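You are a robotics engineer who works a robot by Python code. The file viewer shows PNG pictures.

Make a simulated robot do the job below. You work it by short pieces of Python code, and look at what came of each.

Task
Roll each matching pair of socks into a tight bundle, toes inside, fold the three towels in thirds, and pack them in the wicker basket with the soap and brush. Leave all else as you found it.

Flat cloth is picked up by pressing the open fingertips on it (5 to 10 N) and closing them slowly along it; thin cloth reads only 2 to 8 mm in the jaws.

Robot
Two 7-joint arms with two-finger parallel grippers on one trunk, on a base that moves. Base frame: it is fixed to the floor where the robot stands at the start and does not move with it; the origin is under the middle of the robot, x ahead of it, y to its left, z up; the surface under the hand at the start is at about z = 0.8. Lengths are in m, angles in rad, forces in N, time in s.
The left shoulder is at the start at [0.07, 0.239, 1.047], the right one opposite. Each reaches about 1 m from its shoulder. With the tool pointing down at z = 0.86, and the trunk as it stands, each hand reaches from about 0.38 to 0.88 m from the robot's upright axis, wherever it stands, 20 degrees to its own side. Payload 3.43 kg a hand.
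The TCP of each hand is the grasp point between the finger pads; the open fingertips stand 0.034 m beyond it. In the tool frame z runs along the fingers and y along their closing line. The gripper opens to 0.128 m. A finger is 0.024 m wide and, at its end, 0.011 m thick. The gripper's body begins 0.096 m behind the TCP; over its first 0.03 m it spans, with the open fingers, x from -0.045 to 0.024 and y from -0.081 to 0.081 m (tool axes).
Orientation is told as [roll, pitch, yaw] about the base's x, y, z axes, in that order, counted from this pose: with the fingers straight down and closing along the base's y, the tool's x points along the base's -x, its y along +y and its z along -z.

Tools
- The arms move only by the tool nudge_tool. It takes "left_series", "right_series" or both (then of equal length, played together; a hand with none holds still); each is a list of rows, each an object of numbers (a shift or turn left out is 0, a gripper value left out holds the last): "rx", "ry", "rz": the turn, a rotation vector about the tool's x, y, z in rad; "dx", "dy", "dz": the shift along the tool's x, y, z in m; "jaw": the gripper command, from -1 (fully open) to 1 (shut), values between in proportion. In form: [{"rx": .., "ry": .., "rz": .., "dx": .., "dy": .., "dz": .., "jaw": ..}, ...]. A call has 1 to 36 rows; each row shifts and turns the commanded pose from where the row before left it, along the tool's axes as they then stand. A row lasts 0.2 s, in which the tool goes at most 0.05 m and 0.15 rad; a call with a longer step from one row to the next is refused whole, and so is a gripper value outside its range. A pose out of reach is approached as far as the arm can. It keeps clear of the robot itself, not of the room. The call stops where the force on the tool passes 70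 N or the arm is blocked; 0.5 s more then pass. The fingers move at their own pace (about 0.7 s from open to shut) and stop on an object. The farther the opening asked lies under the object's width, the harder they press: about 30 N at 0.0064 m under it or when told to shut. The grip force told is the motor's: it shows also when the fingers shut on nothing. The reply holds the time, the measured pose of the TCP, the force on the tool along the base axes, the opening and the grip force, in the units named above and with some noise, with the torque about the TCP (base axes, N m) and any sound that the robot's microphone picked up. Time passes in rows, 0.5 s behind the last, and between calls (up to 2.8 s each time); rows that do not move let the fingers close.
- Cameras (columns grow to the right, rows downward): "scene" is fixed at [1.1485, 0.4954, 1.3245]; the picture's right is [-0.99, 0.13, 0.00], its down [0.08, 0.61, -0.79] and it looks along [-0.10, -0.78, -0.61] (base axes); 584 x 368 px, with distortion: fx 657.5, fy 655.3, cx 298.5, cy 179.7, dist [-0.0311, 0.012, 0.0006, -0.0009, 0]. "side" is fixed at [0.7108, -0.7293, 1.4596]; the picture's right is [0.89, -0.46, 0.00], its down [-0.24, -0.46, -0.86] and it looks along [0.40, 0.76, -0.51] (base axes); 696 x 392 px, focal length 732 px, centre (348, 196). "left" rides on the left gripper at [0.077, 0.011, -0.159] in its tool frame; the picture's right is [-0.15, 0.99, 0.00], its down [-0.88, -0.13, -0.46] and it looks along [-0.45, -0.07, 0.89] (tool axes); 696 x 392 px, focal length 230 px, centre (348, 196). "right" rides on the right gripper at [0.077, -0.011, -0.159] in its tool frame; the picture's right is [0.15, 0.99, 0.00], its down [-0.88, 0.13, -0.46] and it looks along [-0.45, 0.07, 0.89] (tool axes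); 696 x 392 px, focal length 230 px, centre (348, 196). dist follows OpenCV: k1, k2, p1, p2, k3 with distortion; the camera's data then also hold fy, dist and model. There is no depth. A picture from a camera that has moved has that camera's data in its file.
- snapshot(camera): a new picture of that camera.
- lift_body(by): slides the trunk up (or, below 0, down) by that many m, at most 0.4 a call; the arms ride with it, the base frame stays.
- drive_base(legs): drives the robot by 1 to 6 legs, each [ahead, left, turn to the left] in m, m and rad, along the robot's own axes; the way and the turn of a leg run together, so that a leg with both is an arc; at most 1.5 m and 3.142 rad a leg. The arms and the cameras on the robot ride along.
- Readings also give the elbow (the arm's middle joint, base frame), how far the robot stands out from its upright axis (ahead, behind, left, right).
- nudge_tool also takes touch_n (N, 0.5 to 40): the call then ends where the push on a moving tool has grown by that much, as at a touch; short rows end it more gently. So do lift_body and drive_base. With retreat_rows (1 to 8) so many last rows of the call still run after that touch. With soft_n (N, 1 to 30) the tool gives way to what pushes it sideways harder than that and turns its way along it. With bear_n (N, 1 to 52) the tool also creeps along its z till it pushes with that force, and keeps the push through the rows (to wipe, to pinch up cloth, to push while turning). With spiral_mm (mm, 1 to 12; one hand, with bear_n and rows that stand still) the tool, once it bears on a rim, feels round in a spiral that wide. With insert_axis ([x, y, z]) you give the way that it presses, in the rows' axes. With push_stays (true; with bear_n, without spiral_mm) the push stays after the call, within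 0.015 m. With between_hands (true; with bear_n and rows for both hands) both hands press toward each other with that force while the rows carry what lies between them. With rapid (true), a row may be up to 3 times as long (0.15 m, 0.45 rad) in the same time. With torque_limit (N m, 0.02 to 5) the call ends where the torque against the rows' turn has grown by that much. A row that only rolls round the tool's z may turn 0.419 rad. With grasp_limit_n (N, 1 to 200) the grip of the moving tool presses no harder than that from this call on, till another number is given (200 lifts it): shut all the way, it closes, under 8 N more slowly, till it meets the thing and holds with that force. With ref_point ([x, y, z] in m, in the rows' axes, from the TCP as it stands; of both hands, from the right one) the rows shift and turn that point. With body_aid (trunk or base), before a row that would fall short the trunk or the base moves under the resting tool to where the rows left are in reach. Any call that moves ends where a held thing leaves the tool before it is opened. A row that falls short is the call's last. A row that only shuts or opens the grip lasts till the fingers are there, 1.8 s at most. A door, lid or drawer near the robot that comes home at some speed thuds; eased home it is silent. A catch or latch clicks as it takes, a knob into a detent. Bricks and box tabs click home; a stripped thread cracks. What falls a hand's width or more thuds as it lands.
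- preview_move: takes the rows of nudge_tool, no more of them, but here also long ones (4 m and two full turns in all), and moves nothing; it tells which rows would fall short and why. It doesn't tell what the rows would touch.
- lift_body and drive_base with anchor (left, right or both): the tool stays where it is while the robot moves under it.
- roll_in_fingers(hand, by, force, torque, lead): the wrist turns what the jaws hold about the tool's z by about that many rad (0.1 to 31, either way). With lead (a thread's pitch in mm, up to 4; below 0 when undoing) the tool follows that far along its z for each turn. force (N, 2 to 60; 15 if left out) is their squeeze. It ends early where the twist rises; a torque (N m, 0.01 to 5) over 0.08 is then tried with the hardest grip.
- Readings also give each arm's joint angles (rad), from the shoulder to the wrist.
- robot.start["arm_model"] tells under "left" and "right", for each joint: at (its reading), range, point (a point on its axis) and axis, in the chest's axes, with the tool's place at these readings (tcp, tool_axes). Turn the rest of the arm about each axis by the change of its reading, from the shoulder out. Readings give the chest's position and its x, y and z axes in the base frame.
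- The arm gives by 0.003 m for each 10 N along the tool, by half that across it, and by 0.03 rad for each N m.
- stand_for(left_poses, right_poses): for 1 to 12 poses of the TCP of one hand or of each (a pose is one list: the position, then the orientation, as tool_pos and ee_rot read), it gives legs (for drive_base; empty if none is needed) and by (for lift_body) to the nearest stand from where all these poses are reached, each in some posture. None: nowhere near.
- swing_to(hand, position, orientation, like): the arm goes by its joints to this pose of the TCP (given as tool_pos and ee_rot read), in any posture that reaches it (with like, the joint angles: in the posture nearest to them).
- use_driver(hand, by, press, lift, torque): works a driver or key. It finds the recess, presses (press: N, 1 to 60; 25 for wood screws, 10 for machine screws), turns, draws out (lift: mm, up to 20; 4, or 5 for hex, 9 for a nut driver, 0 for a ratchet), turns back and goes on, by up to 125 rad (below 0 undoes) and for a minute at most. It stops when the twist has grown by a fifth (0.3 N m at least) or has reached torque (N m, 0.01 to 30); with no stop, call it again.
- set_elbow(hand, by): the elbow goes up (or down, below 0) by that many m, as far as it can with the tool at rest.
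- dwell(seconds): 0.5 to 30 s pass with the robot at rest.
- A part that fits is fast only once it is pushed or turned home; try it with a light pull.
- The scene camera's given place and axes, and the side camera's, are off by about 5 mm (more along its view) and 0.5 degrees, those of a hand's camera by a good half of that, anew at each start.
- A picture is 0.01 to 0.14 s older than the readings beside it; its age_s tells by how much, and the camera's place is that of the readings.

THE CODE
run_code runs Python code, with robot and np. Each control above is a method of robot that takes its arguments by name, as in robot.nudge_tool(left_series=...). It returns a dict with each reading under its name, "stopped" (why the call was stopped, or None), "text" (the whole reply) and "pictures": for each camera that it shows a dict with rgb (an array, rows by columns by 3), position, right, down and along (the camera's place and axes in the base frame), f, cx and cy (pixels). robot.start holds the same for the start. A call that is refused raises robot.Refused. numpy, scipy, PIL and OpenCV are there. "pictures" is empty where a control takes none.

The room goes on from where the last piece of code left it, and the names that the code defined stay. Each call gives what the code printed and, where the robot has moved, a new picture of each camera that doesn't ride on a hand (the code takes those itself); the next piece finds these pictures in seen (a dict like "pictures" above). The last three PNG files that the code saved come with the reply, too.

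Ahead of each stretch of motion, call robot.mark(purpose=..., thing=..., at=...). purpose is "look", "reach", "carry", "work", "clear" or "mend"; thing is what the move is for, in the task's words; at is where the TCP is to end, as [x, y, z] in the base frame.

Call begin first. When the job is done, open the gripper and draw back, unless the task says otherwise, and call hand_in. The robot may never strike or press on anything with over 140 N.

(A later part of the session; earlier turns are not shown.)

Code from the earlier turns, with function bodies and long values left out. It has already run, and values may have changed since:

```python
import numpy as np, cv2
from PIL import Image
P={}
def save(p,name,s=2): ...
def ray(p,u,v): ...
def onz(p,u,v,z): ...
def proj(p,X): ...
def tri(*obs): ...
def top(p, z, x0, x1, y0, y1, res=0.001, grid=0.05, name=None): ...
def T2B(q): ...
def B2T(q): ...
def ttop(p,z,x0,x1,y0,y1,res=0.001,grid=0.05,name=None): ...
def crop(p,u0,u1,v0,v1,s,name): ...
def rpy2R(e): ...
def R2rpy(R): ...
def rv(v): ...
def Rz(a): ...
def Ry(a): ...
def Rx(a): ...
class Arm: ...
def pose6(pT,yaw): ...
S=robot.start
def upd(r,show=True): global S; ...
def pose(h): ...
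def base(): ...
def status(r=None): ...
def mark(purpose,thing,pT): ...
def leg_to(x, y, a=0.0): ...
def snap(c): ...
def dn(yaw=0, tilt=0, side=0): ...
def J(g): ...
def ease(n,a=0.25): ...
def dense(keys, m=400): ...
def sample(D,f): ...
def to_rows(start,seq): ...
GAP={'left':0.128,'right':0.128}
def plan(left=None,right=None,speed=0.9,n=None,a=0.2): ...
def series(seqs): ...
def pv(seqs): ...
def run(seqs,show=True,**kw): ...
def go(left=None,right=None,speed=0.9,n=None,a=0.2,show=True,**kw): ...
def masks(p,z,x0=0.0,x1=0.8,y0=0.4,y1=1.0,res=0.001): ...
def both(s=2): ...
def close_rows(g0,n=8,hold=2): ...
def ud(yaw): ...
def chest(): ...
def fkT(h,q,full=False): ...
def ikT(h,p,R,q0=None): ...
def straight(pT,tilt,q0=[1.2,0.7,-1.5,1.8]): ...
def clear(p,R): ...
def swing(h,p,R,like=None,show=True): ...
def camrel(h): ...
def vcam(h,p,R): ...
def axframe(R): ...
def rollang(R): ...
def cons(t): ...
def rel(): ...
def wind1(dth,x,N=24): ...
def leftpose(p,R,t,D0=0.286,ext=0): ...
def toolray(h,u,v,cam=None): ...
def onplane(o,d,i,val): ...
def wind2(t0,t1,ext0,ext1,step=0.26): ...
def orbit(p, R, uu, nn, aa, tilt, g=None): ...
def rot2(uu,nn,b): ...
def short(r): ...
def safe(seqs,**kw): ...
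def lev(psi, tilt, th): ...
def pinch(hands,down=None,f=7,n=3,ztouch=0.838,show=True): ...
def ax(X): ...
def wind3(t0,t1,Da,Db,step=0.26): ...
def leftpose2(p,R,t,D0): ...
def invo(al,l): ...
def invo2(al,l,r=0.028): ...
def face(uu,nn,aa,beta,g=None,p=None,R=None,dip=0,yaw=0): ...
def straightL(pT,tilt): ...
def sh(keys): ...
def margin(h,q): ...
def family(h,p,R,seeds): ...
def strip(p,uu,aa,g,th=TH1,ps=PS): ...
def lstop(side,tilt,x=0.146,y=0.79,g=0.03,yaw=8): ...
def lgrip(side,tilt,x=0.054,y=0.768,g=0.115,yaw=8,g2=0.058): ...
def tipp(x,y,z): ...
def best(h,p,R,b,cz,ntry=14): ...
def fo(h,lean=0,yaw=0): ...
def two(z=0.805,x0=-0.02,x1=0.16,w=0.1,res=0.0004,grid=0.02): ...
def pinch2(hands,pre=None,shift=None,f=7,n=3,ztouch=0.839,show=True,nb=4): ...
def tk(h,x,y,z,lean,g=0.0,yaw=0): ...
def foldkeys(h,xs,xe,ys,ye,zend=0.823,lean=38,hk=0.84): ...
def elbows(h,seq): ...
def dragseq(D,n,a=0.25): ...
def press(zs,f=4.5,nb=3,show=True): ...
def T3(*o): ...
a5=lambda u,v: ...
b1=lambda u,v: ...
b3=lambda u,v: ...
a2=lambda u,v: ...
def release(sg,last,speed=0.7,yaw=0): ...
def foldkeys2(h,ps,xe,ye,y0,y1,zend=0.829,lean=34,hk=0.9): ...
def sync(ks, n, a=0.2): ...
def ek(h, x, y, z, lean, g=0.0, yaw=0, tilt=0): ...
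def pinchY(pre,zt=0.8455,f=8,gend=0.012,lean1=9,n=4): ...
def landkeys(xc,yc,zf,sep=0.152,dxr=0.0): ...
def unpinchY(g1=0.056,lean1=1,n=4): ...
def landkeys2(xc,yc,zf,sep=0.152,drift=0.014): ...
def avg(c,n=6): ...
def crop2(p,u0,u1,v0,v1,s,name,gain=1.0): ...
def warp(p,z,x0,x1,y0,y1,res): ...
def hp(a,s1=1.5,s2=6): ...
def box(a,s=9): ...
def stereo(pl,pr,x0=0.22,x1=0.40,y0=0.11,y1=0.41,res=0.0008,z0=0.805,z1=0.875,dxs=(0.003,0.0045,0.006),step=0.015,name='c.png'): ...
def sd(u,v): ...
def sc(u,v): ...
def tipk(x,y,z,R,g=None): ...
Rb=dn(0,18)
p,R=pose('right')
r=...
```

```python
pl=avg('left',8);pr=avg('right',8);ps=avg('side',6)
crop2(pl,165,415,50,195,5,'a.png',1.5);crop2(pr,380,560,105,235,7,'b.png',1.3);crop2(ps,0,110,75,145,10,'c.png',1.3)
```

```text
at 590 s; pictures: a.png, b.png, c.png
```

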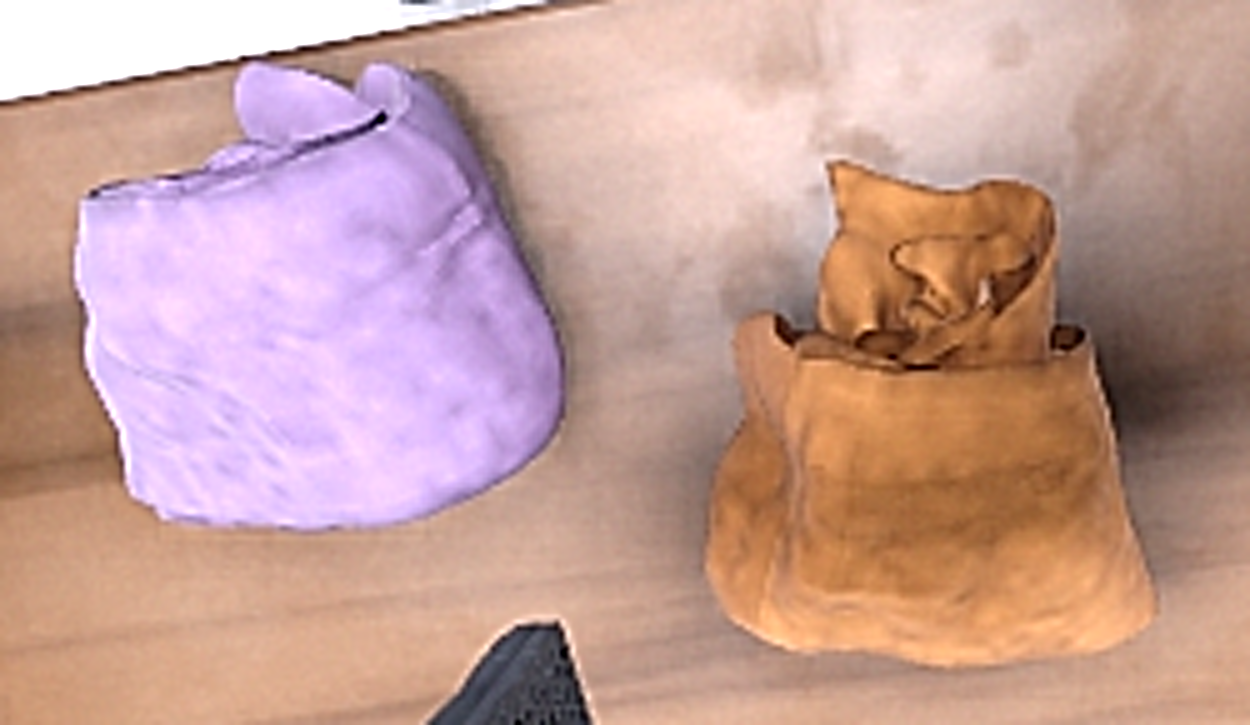

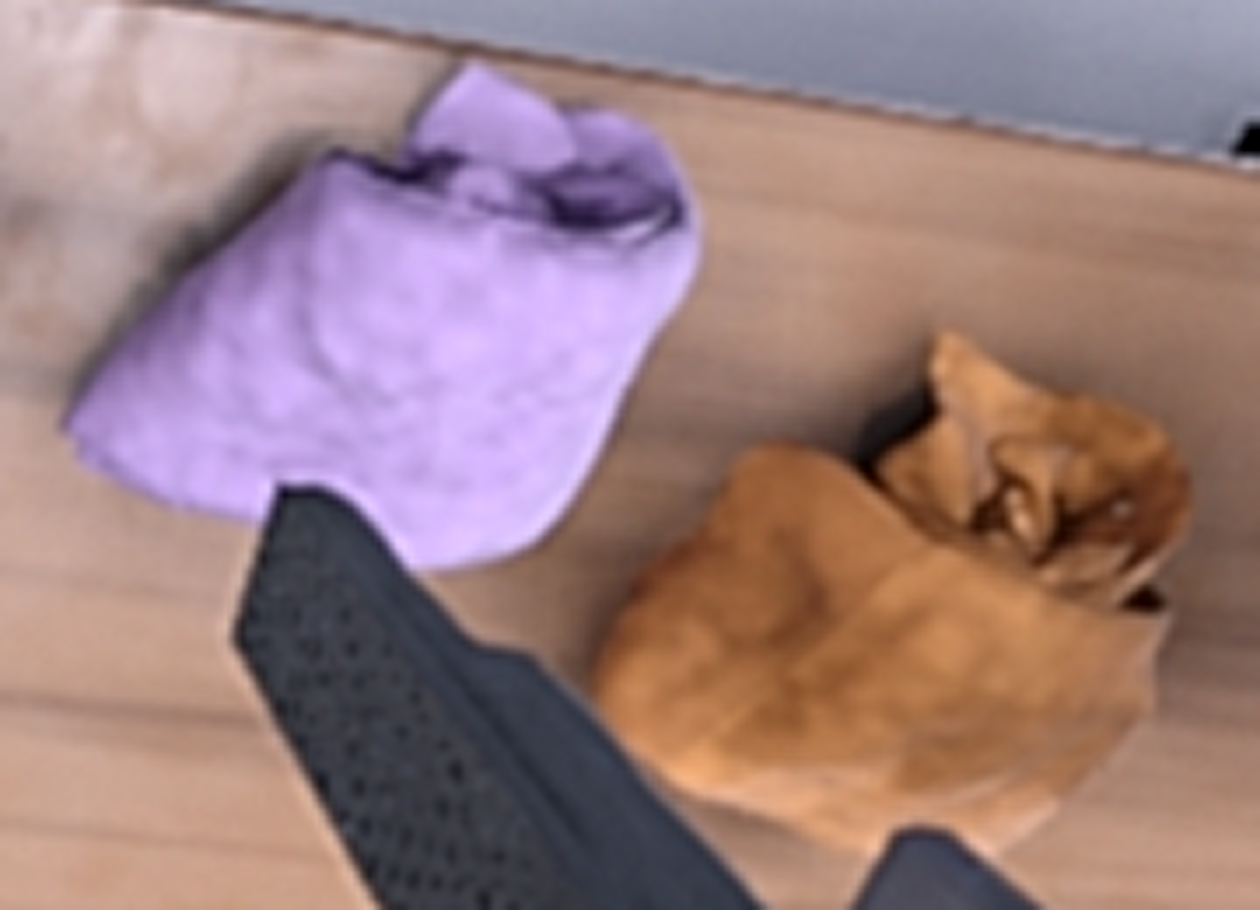

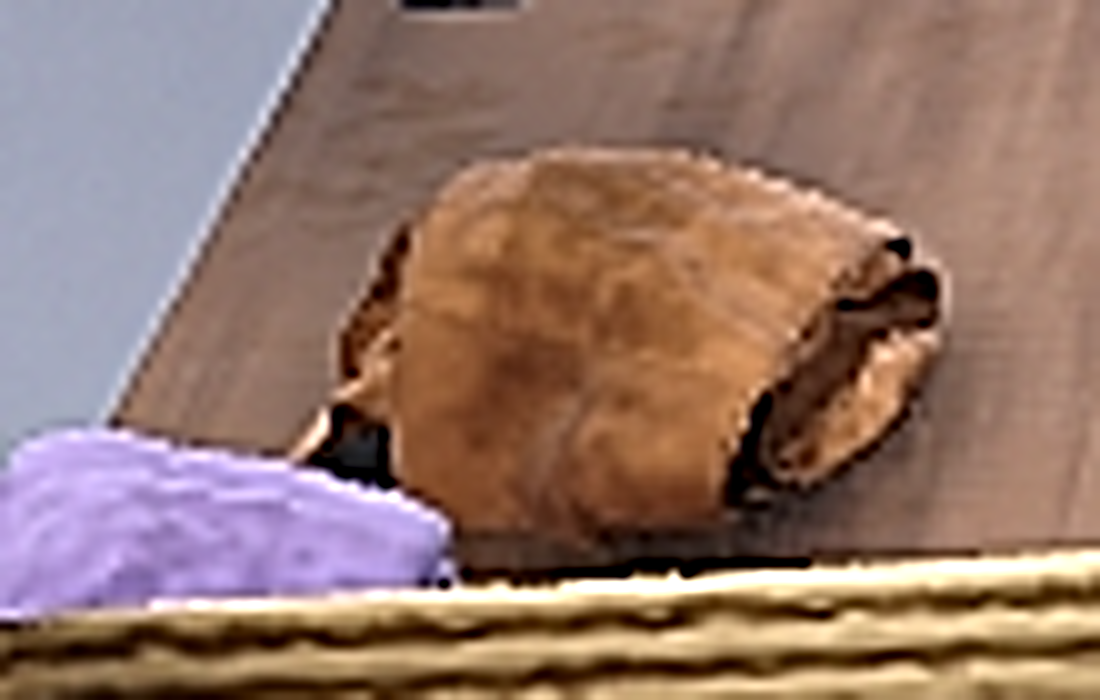

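```python
mark('reach','orange sock roll',[0.119,0.776,0.84])
Ro=dn(-8)
r=safe(plan(left=[tipk(0.12,0.777,0.86,Ro,0.12),tipk(0.12,0.777,0.8045,Ro,0.12)],speed=0.7),show=False)
p,R=pose('left')
r=run({'left':[(p,R,g) for g in(0.10,0.08,0.062,0.048,0.04,0.04)]})
both()
```

```text
preview 5 rows: every row is in reach
  > left joints allow a turn about the tool's z of: [4.189, -2.094]
  > stops so far: 1
left p [0.1193 0.7775 0.8387] rpy [-0.1  0.2 -7.8] F [0.7 0.7 0.4] gap 0.0381 grip 2.1 q [ 1.08  0.82 -1.74  1.83  1.08 -1.17  1.  ]
right p [0.0589 0.5    0.9991] rpy [-0.1 -0.3 -0.2] F [0.1 0.1 0.5] gap 0.1243 grip 0.1 q [ 1.4   0.31 -1.8   2.07 -1.86  1.41 -1.34]
t 594.3 base [-0.382  0.511 -0.002] chest z 1.3765
at 596 s; pictures: scene, side, left.png, right.png
```

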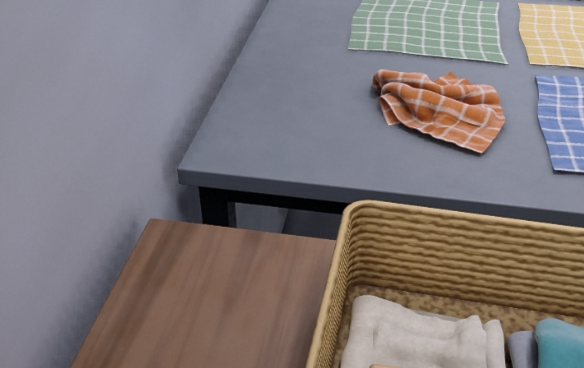

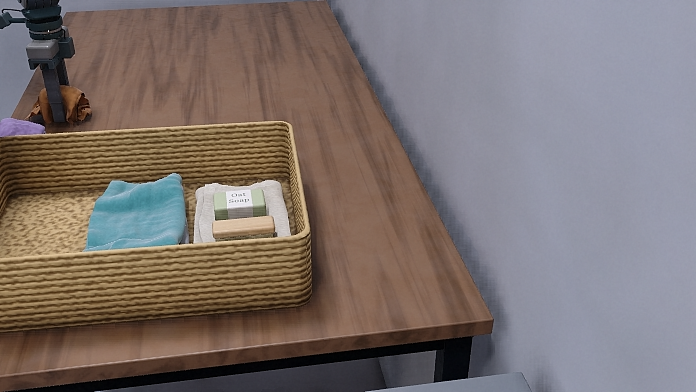

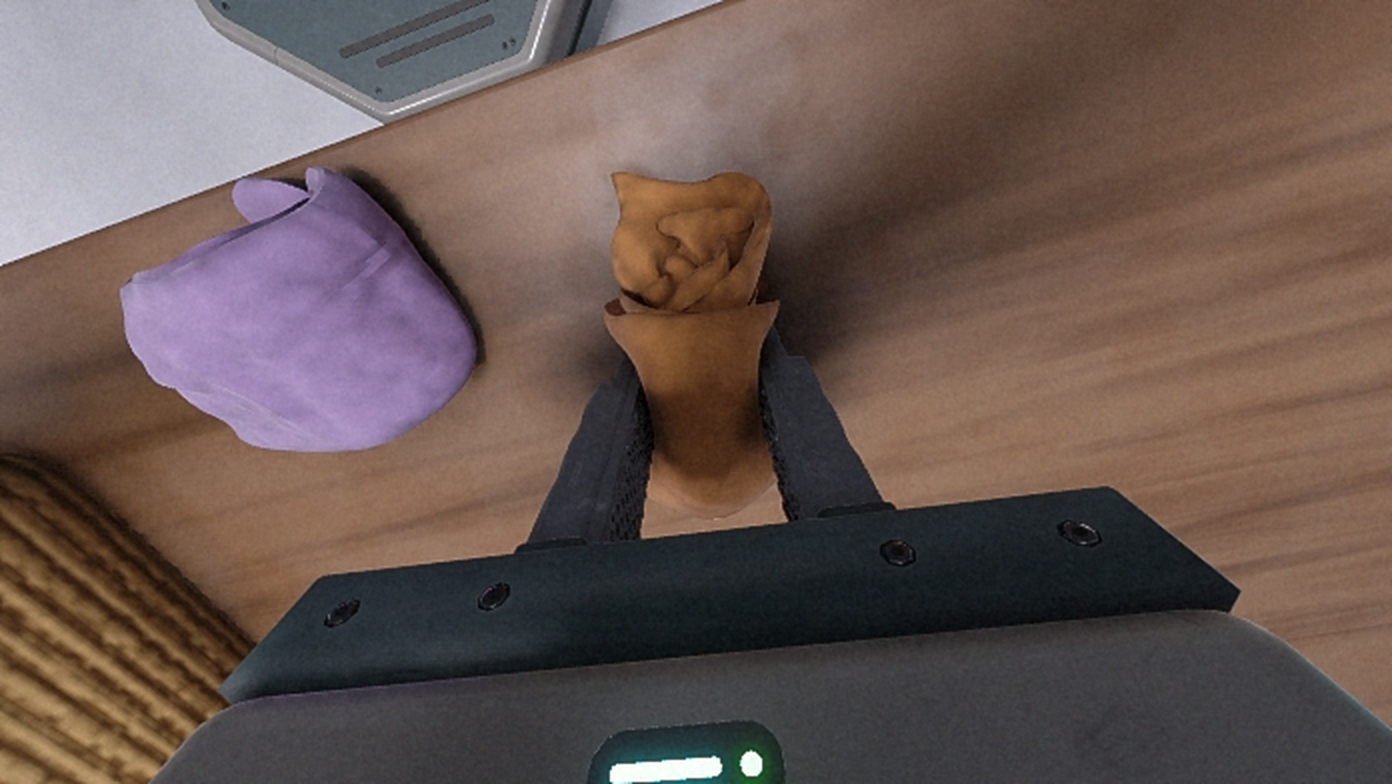

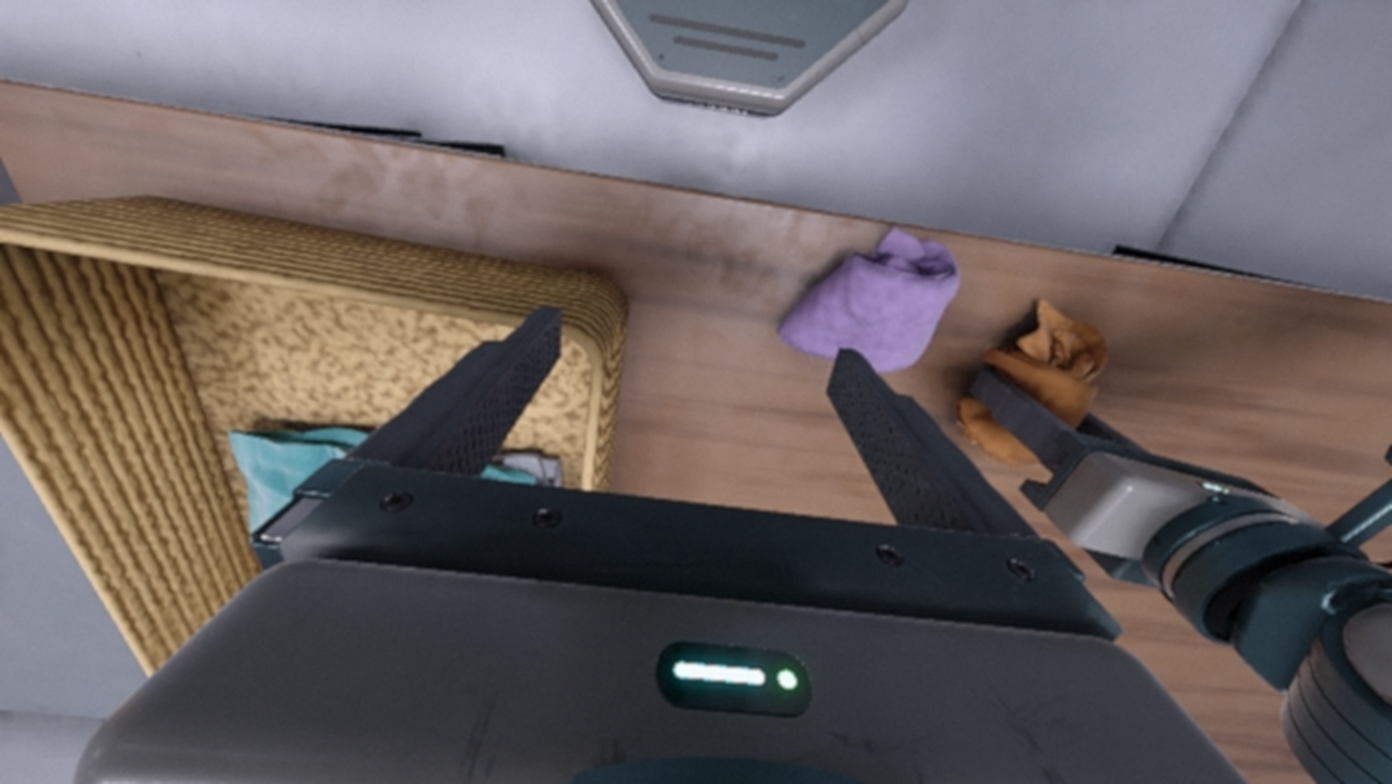

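```python
mark('carry','orange sock roll',[0.135,0.35,0.85])
r=safe(plan(left=[tipk(0.12,0.777,0.87,Ro),tipk(0.125,0.76,0.965,dn(-15))],speed=0.55))
pl=avg('left',3);pr=avg('right',3);ps=avg('side',4)
save(pl,'left.png',2);save(pr,'right.png',2);crop2(ps,0,120,0,110,8,'c.png',1.3)
```

```text
preview 8 rows: every row is in reach
  > left joints allow a turn about the tool's z of: [4.014, -2.094]
  > stops so far: 1
left p [0.1243 0.76   0.9985] rpy [  0.2  -0.2 -15.1] F [ 0.5  0.3 -1.4] gap 0.0383 grip 0.9 q [ 1.31  0.88 -1.64  2.07  1.28 -1.42  0.96]
right p [0.0589 0.5    0.9991] rpy [-0.1 -0.3 -0.2] F [0.3 0.2 0.6] gap 0.1243 grip 0.1 q [ 1.4   0.31 -1.8   2.07 -1.86  1.41 -1.34]
t 598.2 base [-0.382  0.511 -0.002] chest z 1.3767
at 599 s; pictures: scene, side, left.png, right.png, c.png
```

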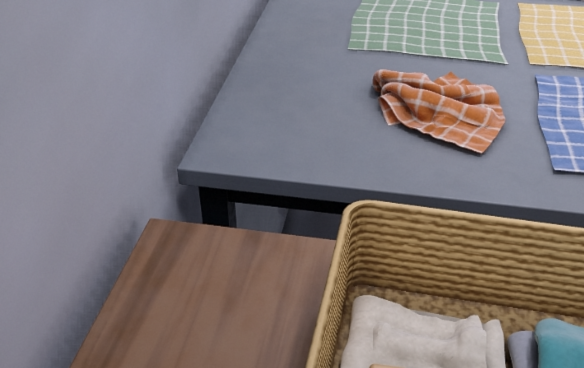

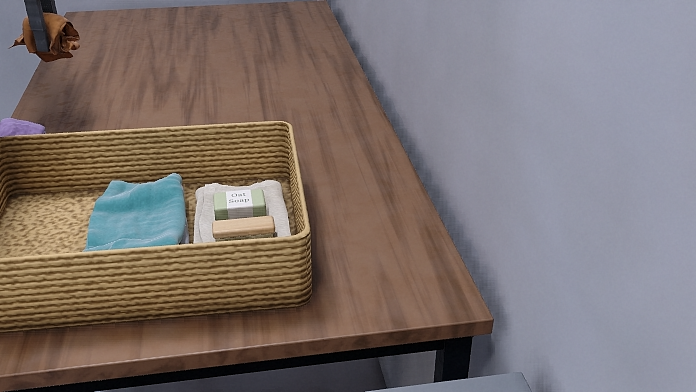

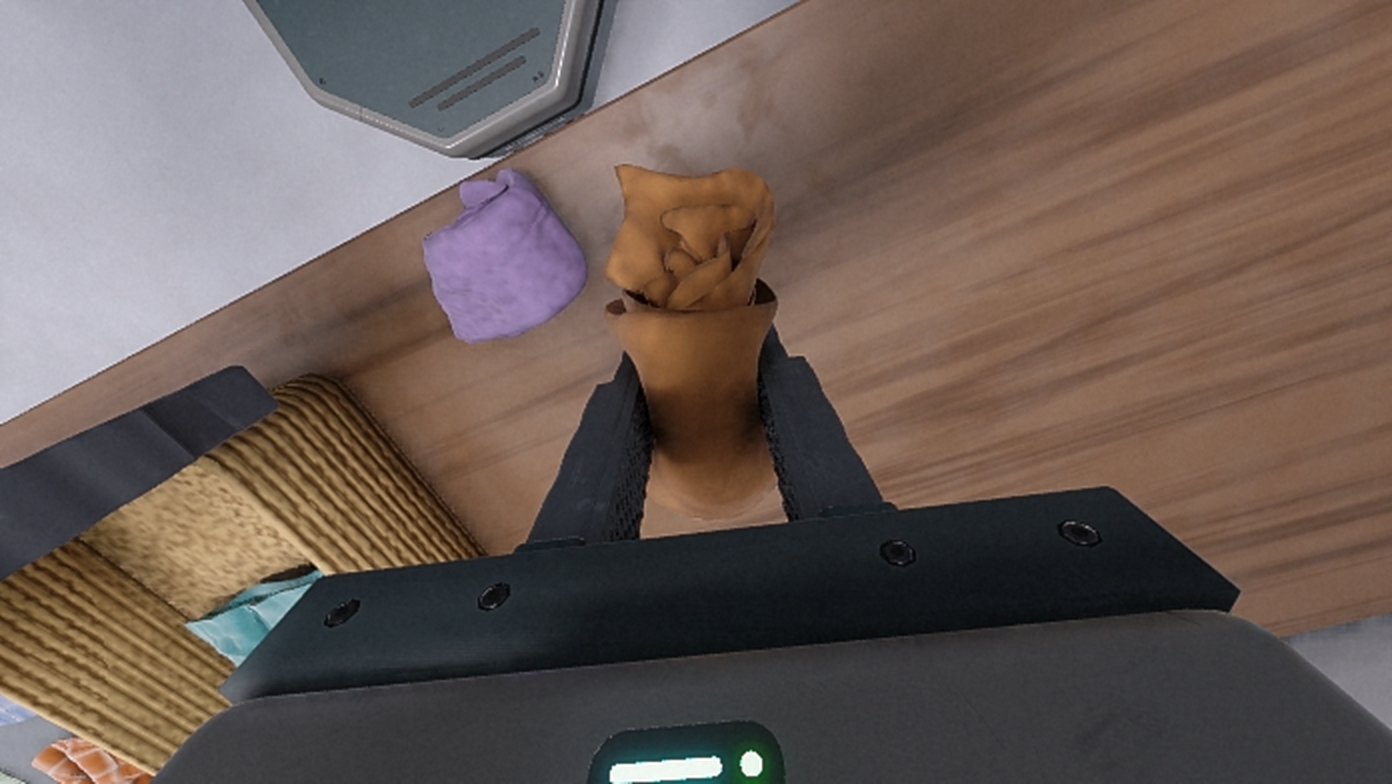

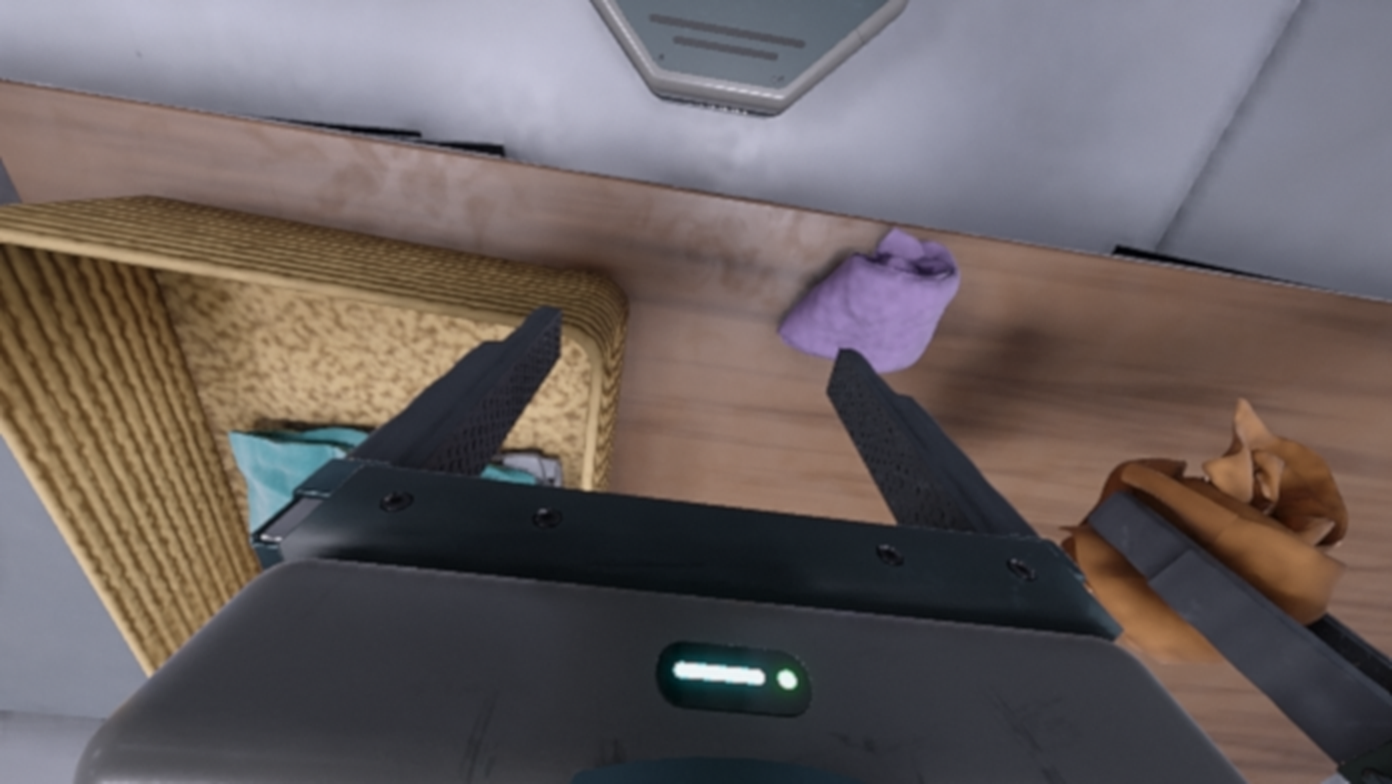

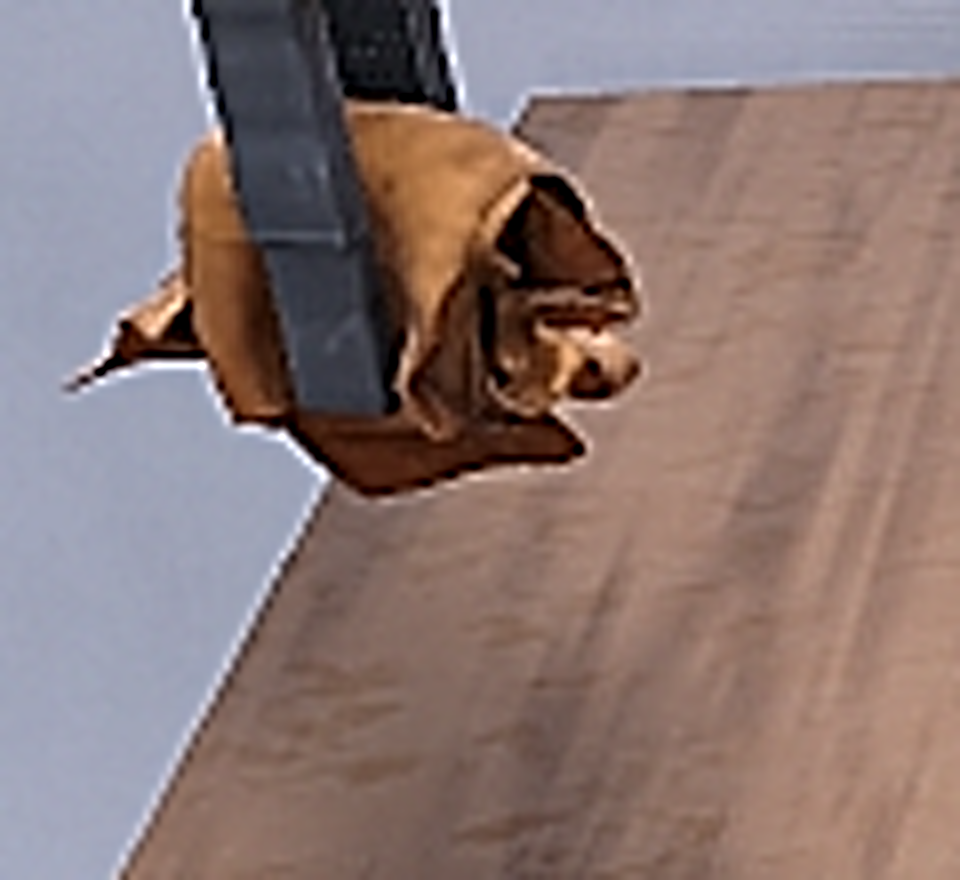

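```python
R9=dn(-90)
KL=[tipk(0.138,0.60,0.985,dn(-48)),tipk(0.148,0.42,0.985,dn(-82)),tipk(0.148,0.347,0.935,R9),tipk(0.149,0.345,0.852,R9)]
sl=plan(left=KL,speed=0.6)['left']
sr=plan(right=[tipk(0.09,0.3,0.97,dn(0),0.05),tipk(0.15,0.13,0.965,dn(0,0,8),0.0)],speed=0.9)['right']
print(len(sl),len(sr))
sr=sr+[sr[-1]]*(len(sl)-len(sr))
r=safe({'left':sl,'right':sr})
pl=avg('left',3);pr=avg('right',3);ps=avg('side',4)
save(pl,'left.png',2);save(pr,'right.png',2);crop2(ps,0,140,130,260,7,'c.png',1.3)
```

```text
24 11
preview 24 rows: every row is in reach
  > left joints allow a turn about the tool's z of: [2.793, -3.491]
  > right joints allow a turn about the tool's z of: [5.411, -0.524]
  > stops so far: 1
left p [0.1489 0.345  0.8847] rpy [  0.    0.3 -89.9] F [ 0.8  0.4 -0.6] gap 0.0383 grip 0.8 q [ 1.21 -0.13 -1.79  1.26  1.26 -1.31 -0.1 ]
right p [0.1514 0.1262 0.9984] rpy [8.  0.  0.5] F [-0.3  0.1  1.1] gap 0.0 grip 23.7 q [ 1.45  1.13 -1.81  1.87 -1.62  1.16 -2.42]
t 604.6 base [-0.382  0.511 -0.002] chest z 1.3766
at 605 s; pictures: scene, side, left.png, right.png, c.png
```

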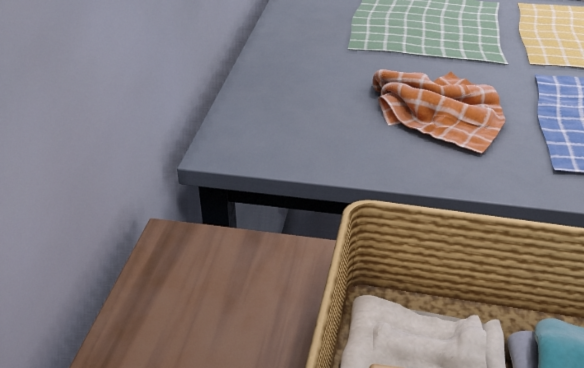

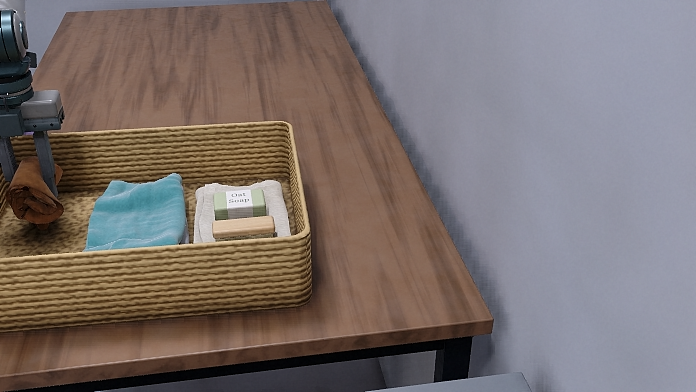

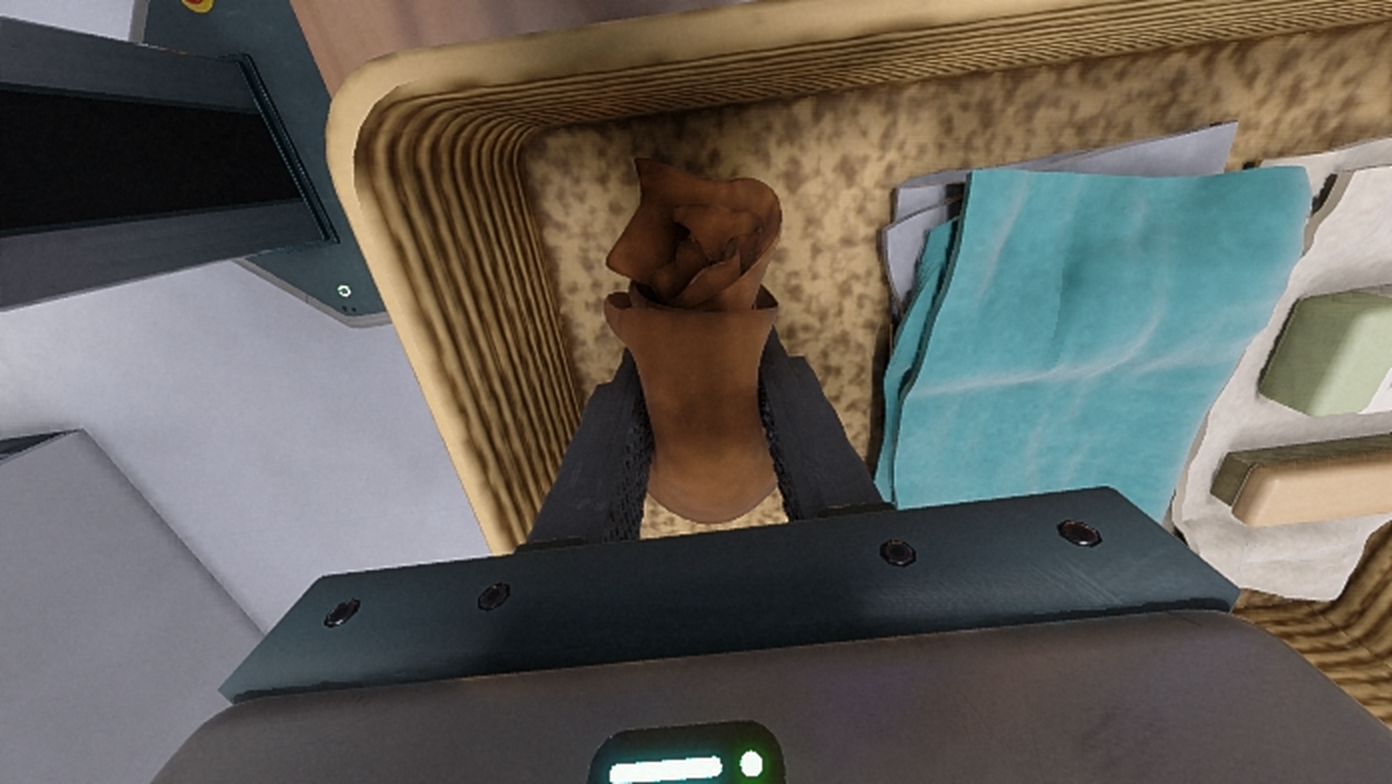

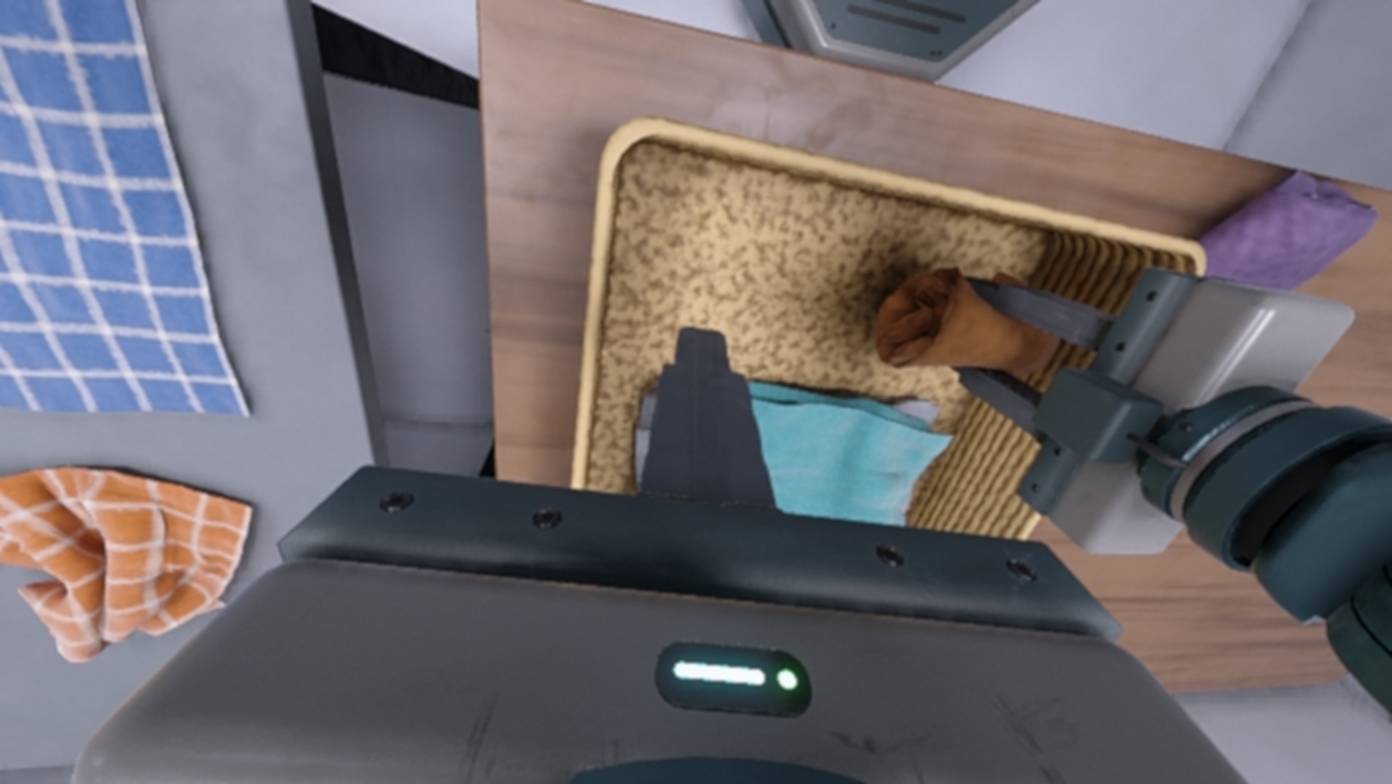

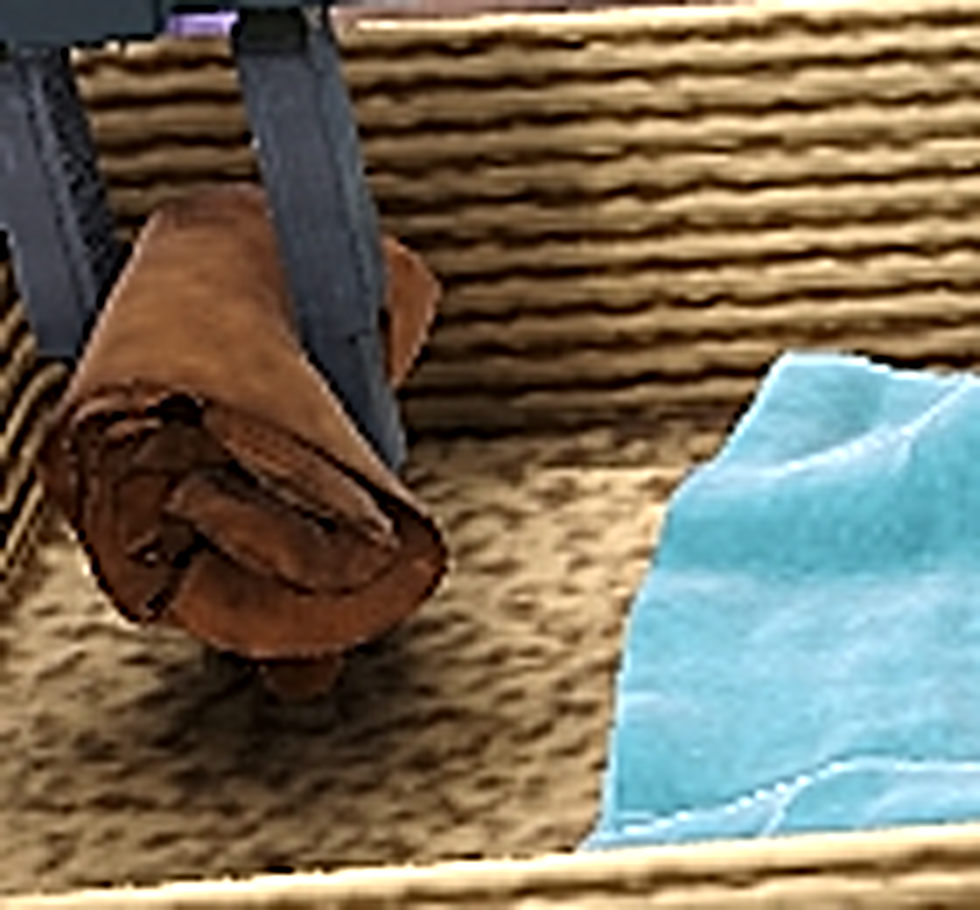

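```python
r=safe(plan(left=[tipk(0.167,0.345,0.833,R9),tipk(0.185,0.346,0.818,R9),tipk(0.19,0.347,0.8145,R9)],n=6))
pl=avg('left',3);pr=avg('right',3);ps=avg('side',4)
save(pl,'left.png',2);crop2(ps,0,140,130,260,7,'c.png',1.3)
im=ttop(pl,0.83,0.05,0.29,0.26,0.46,res=0.0003,grid=0.02);Image.fromarray(im).save('top.png')
```

```text
preview 6 rows: every row is in reach
  > left joints allow a turn about the tool's z of: [2.618, -3.491]
  > stops so far: 1
left p [0.1896 0.3466 0.8487] rpy [ -0.2  -0.2 -89.9] F [-0.3  0.6  0.8] gap 0.0383 grip 0.9 q [ 1.16 -0.17 -1.8   1.02  1.3  -1.24 -0.28]
right p [0.1512 0.1256 0.9982] rpy [8.1 0.  0.5] F [-0.2  0.3  1.1] gap 0.0 grip 24.1 q [ 1.45  1.13 -1.81  1.87 -1.62  1.16 -2.42]
t 606.3 base [-0.382  0.511 -0.002] chest z 1.376
at 606 s; pictures: scene, side, left.png, c.png, top.png
```

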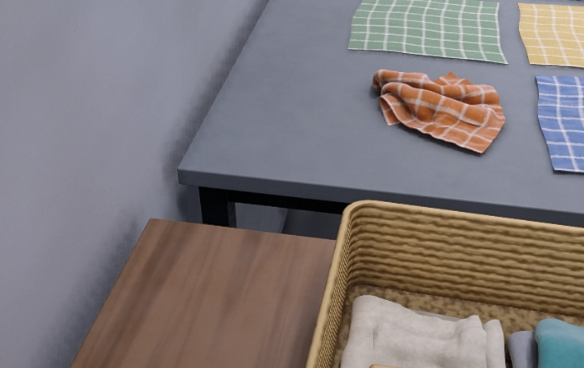

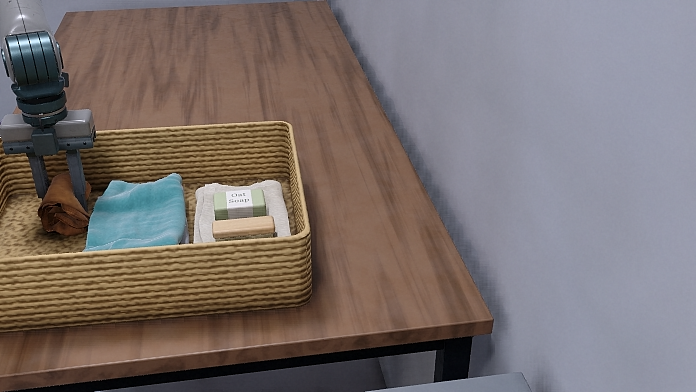

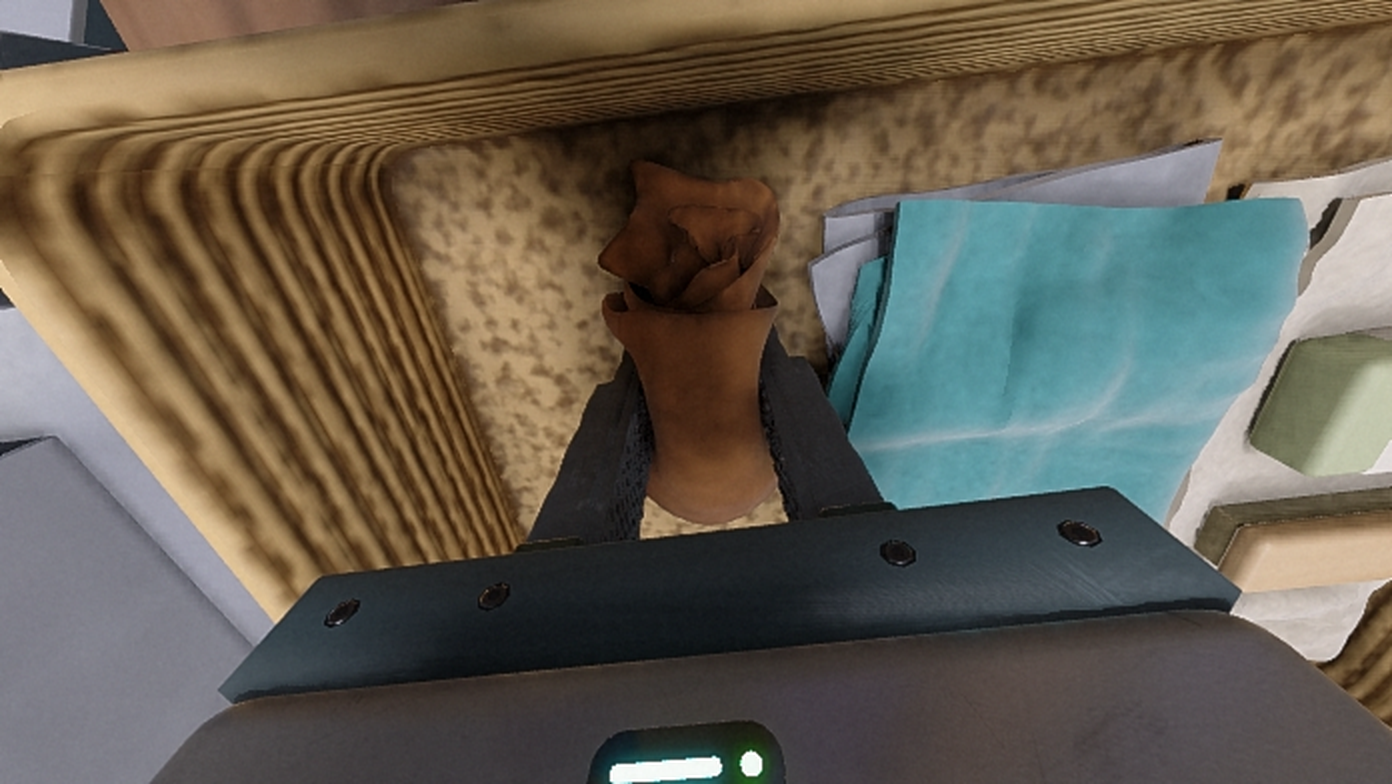

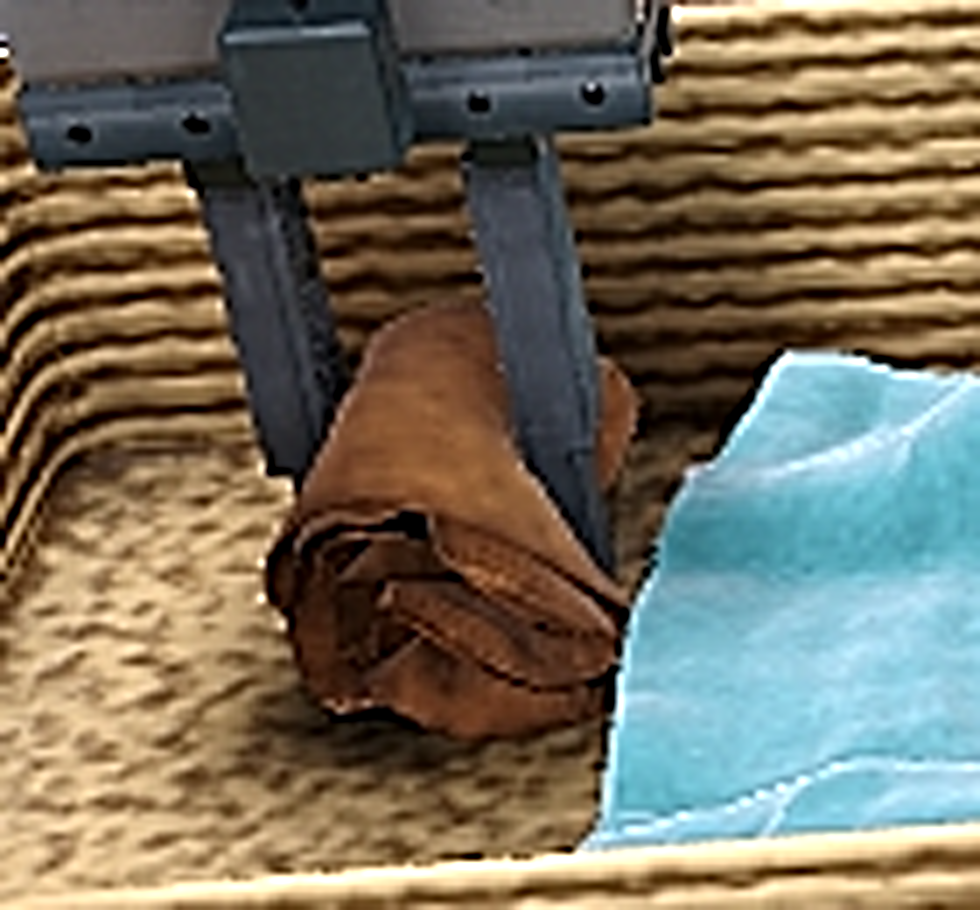

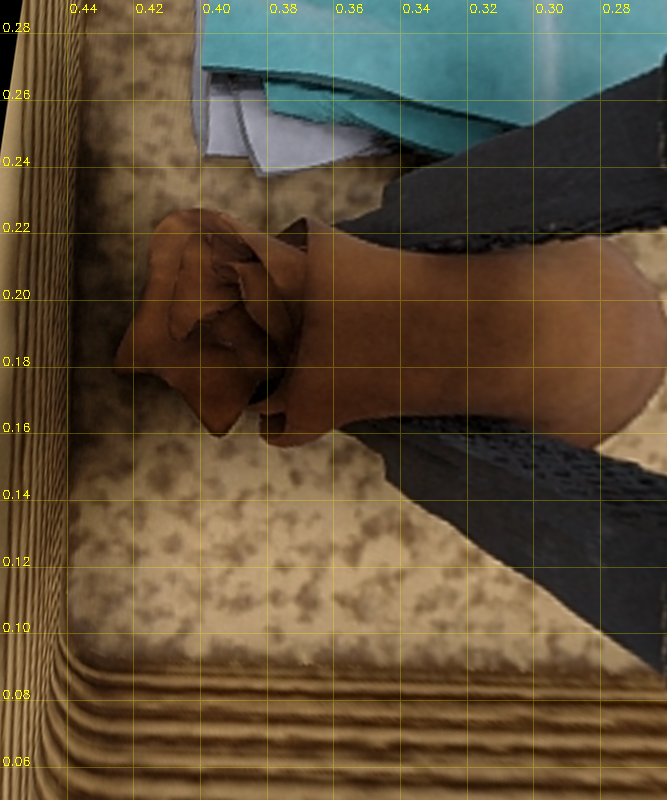

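```python
mark('work','orange sock roll',[0.19,0.392,0.85])
p,R=pose('left')
sq=[(p,R,0.047),(p,R,0.054)]+[(p+np.array([0.002*w,0.045*w,0]),R,0.054) for w in ease(8,0.2)]
r=safe({'left':sq})
pl=avg('left',3);pr=avg('right',3);ps=avg('side',4)
save(pl,'left.png',2);crop2(ps,0,140,130,260,7,'c.png',1.3);crop2(pr,400,560,110,230,6,'b.png',1.4)
```

```text
preview 10 rows: every row is in reach
  > left joints allow a turn about the tool's z of: [2.618, -3.665]
  > stops so far: 1
left p [0.1921 0.3913 0.8485] rpy [ -0.2  -0.2 -89.9] F [ 0.5  0.1 -0.5] gap 0.0539 grip 0.4 q [ 1.18 -0.06 -1.8   1.16  1.27 -1.24 -0.26]
right p [0.1513 0.1259 0.9981] rpy [8.1 0.  0.5] F [-0.3  0.2  1. ] gap 0.0 grip 23.8 q [ 1.45  1.13 -1.81  1.87 -1.62  1.16 -2.42]
t 608.9 base [-0.382  0.511 -0.002] chest z 1.376
at 613 s; pictures: scene, side, left.png, c.png, b.png
```

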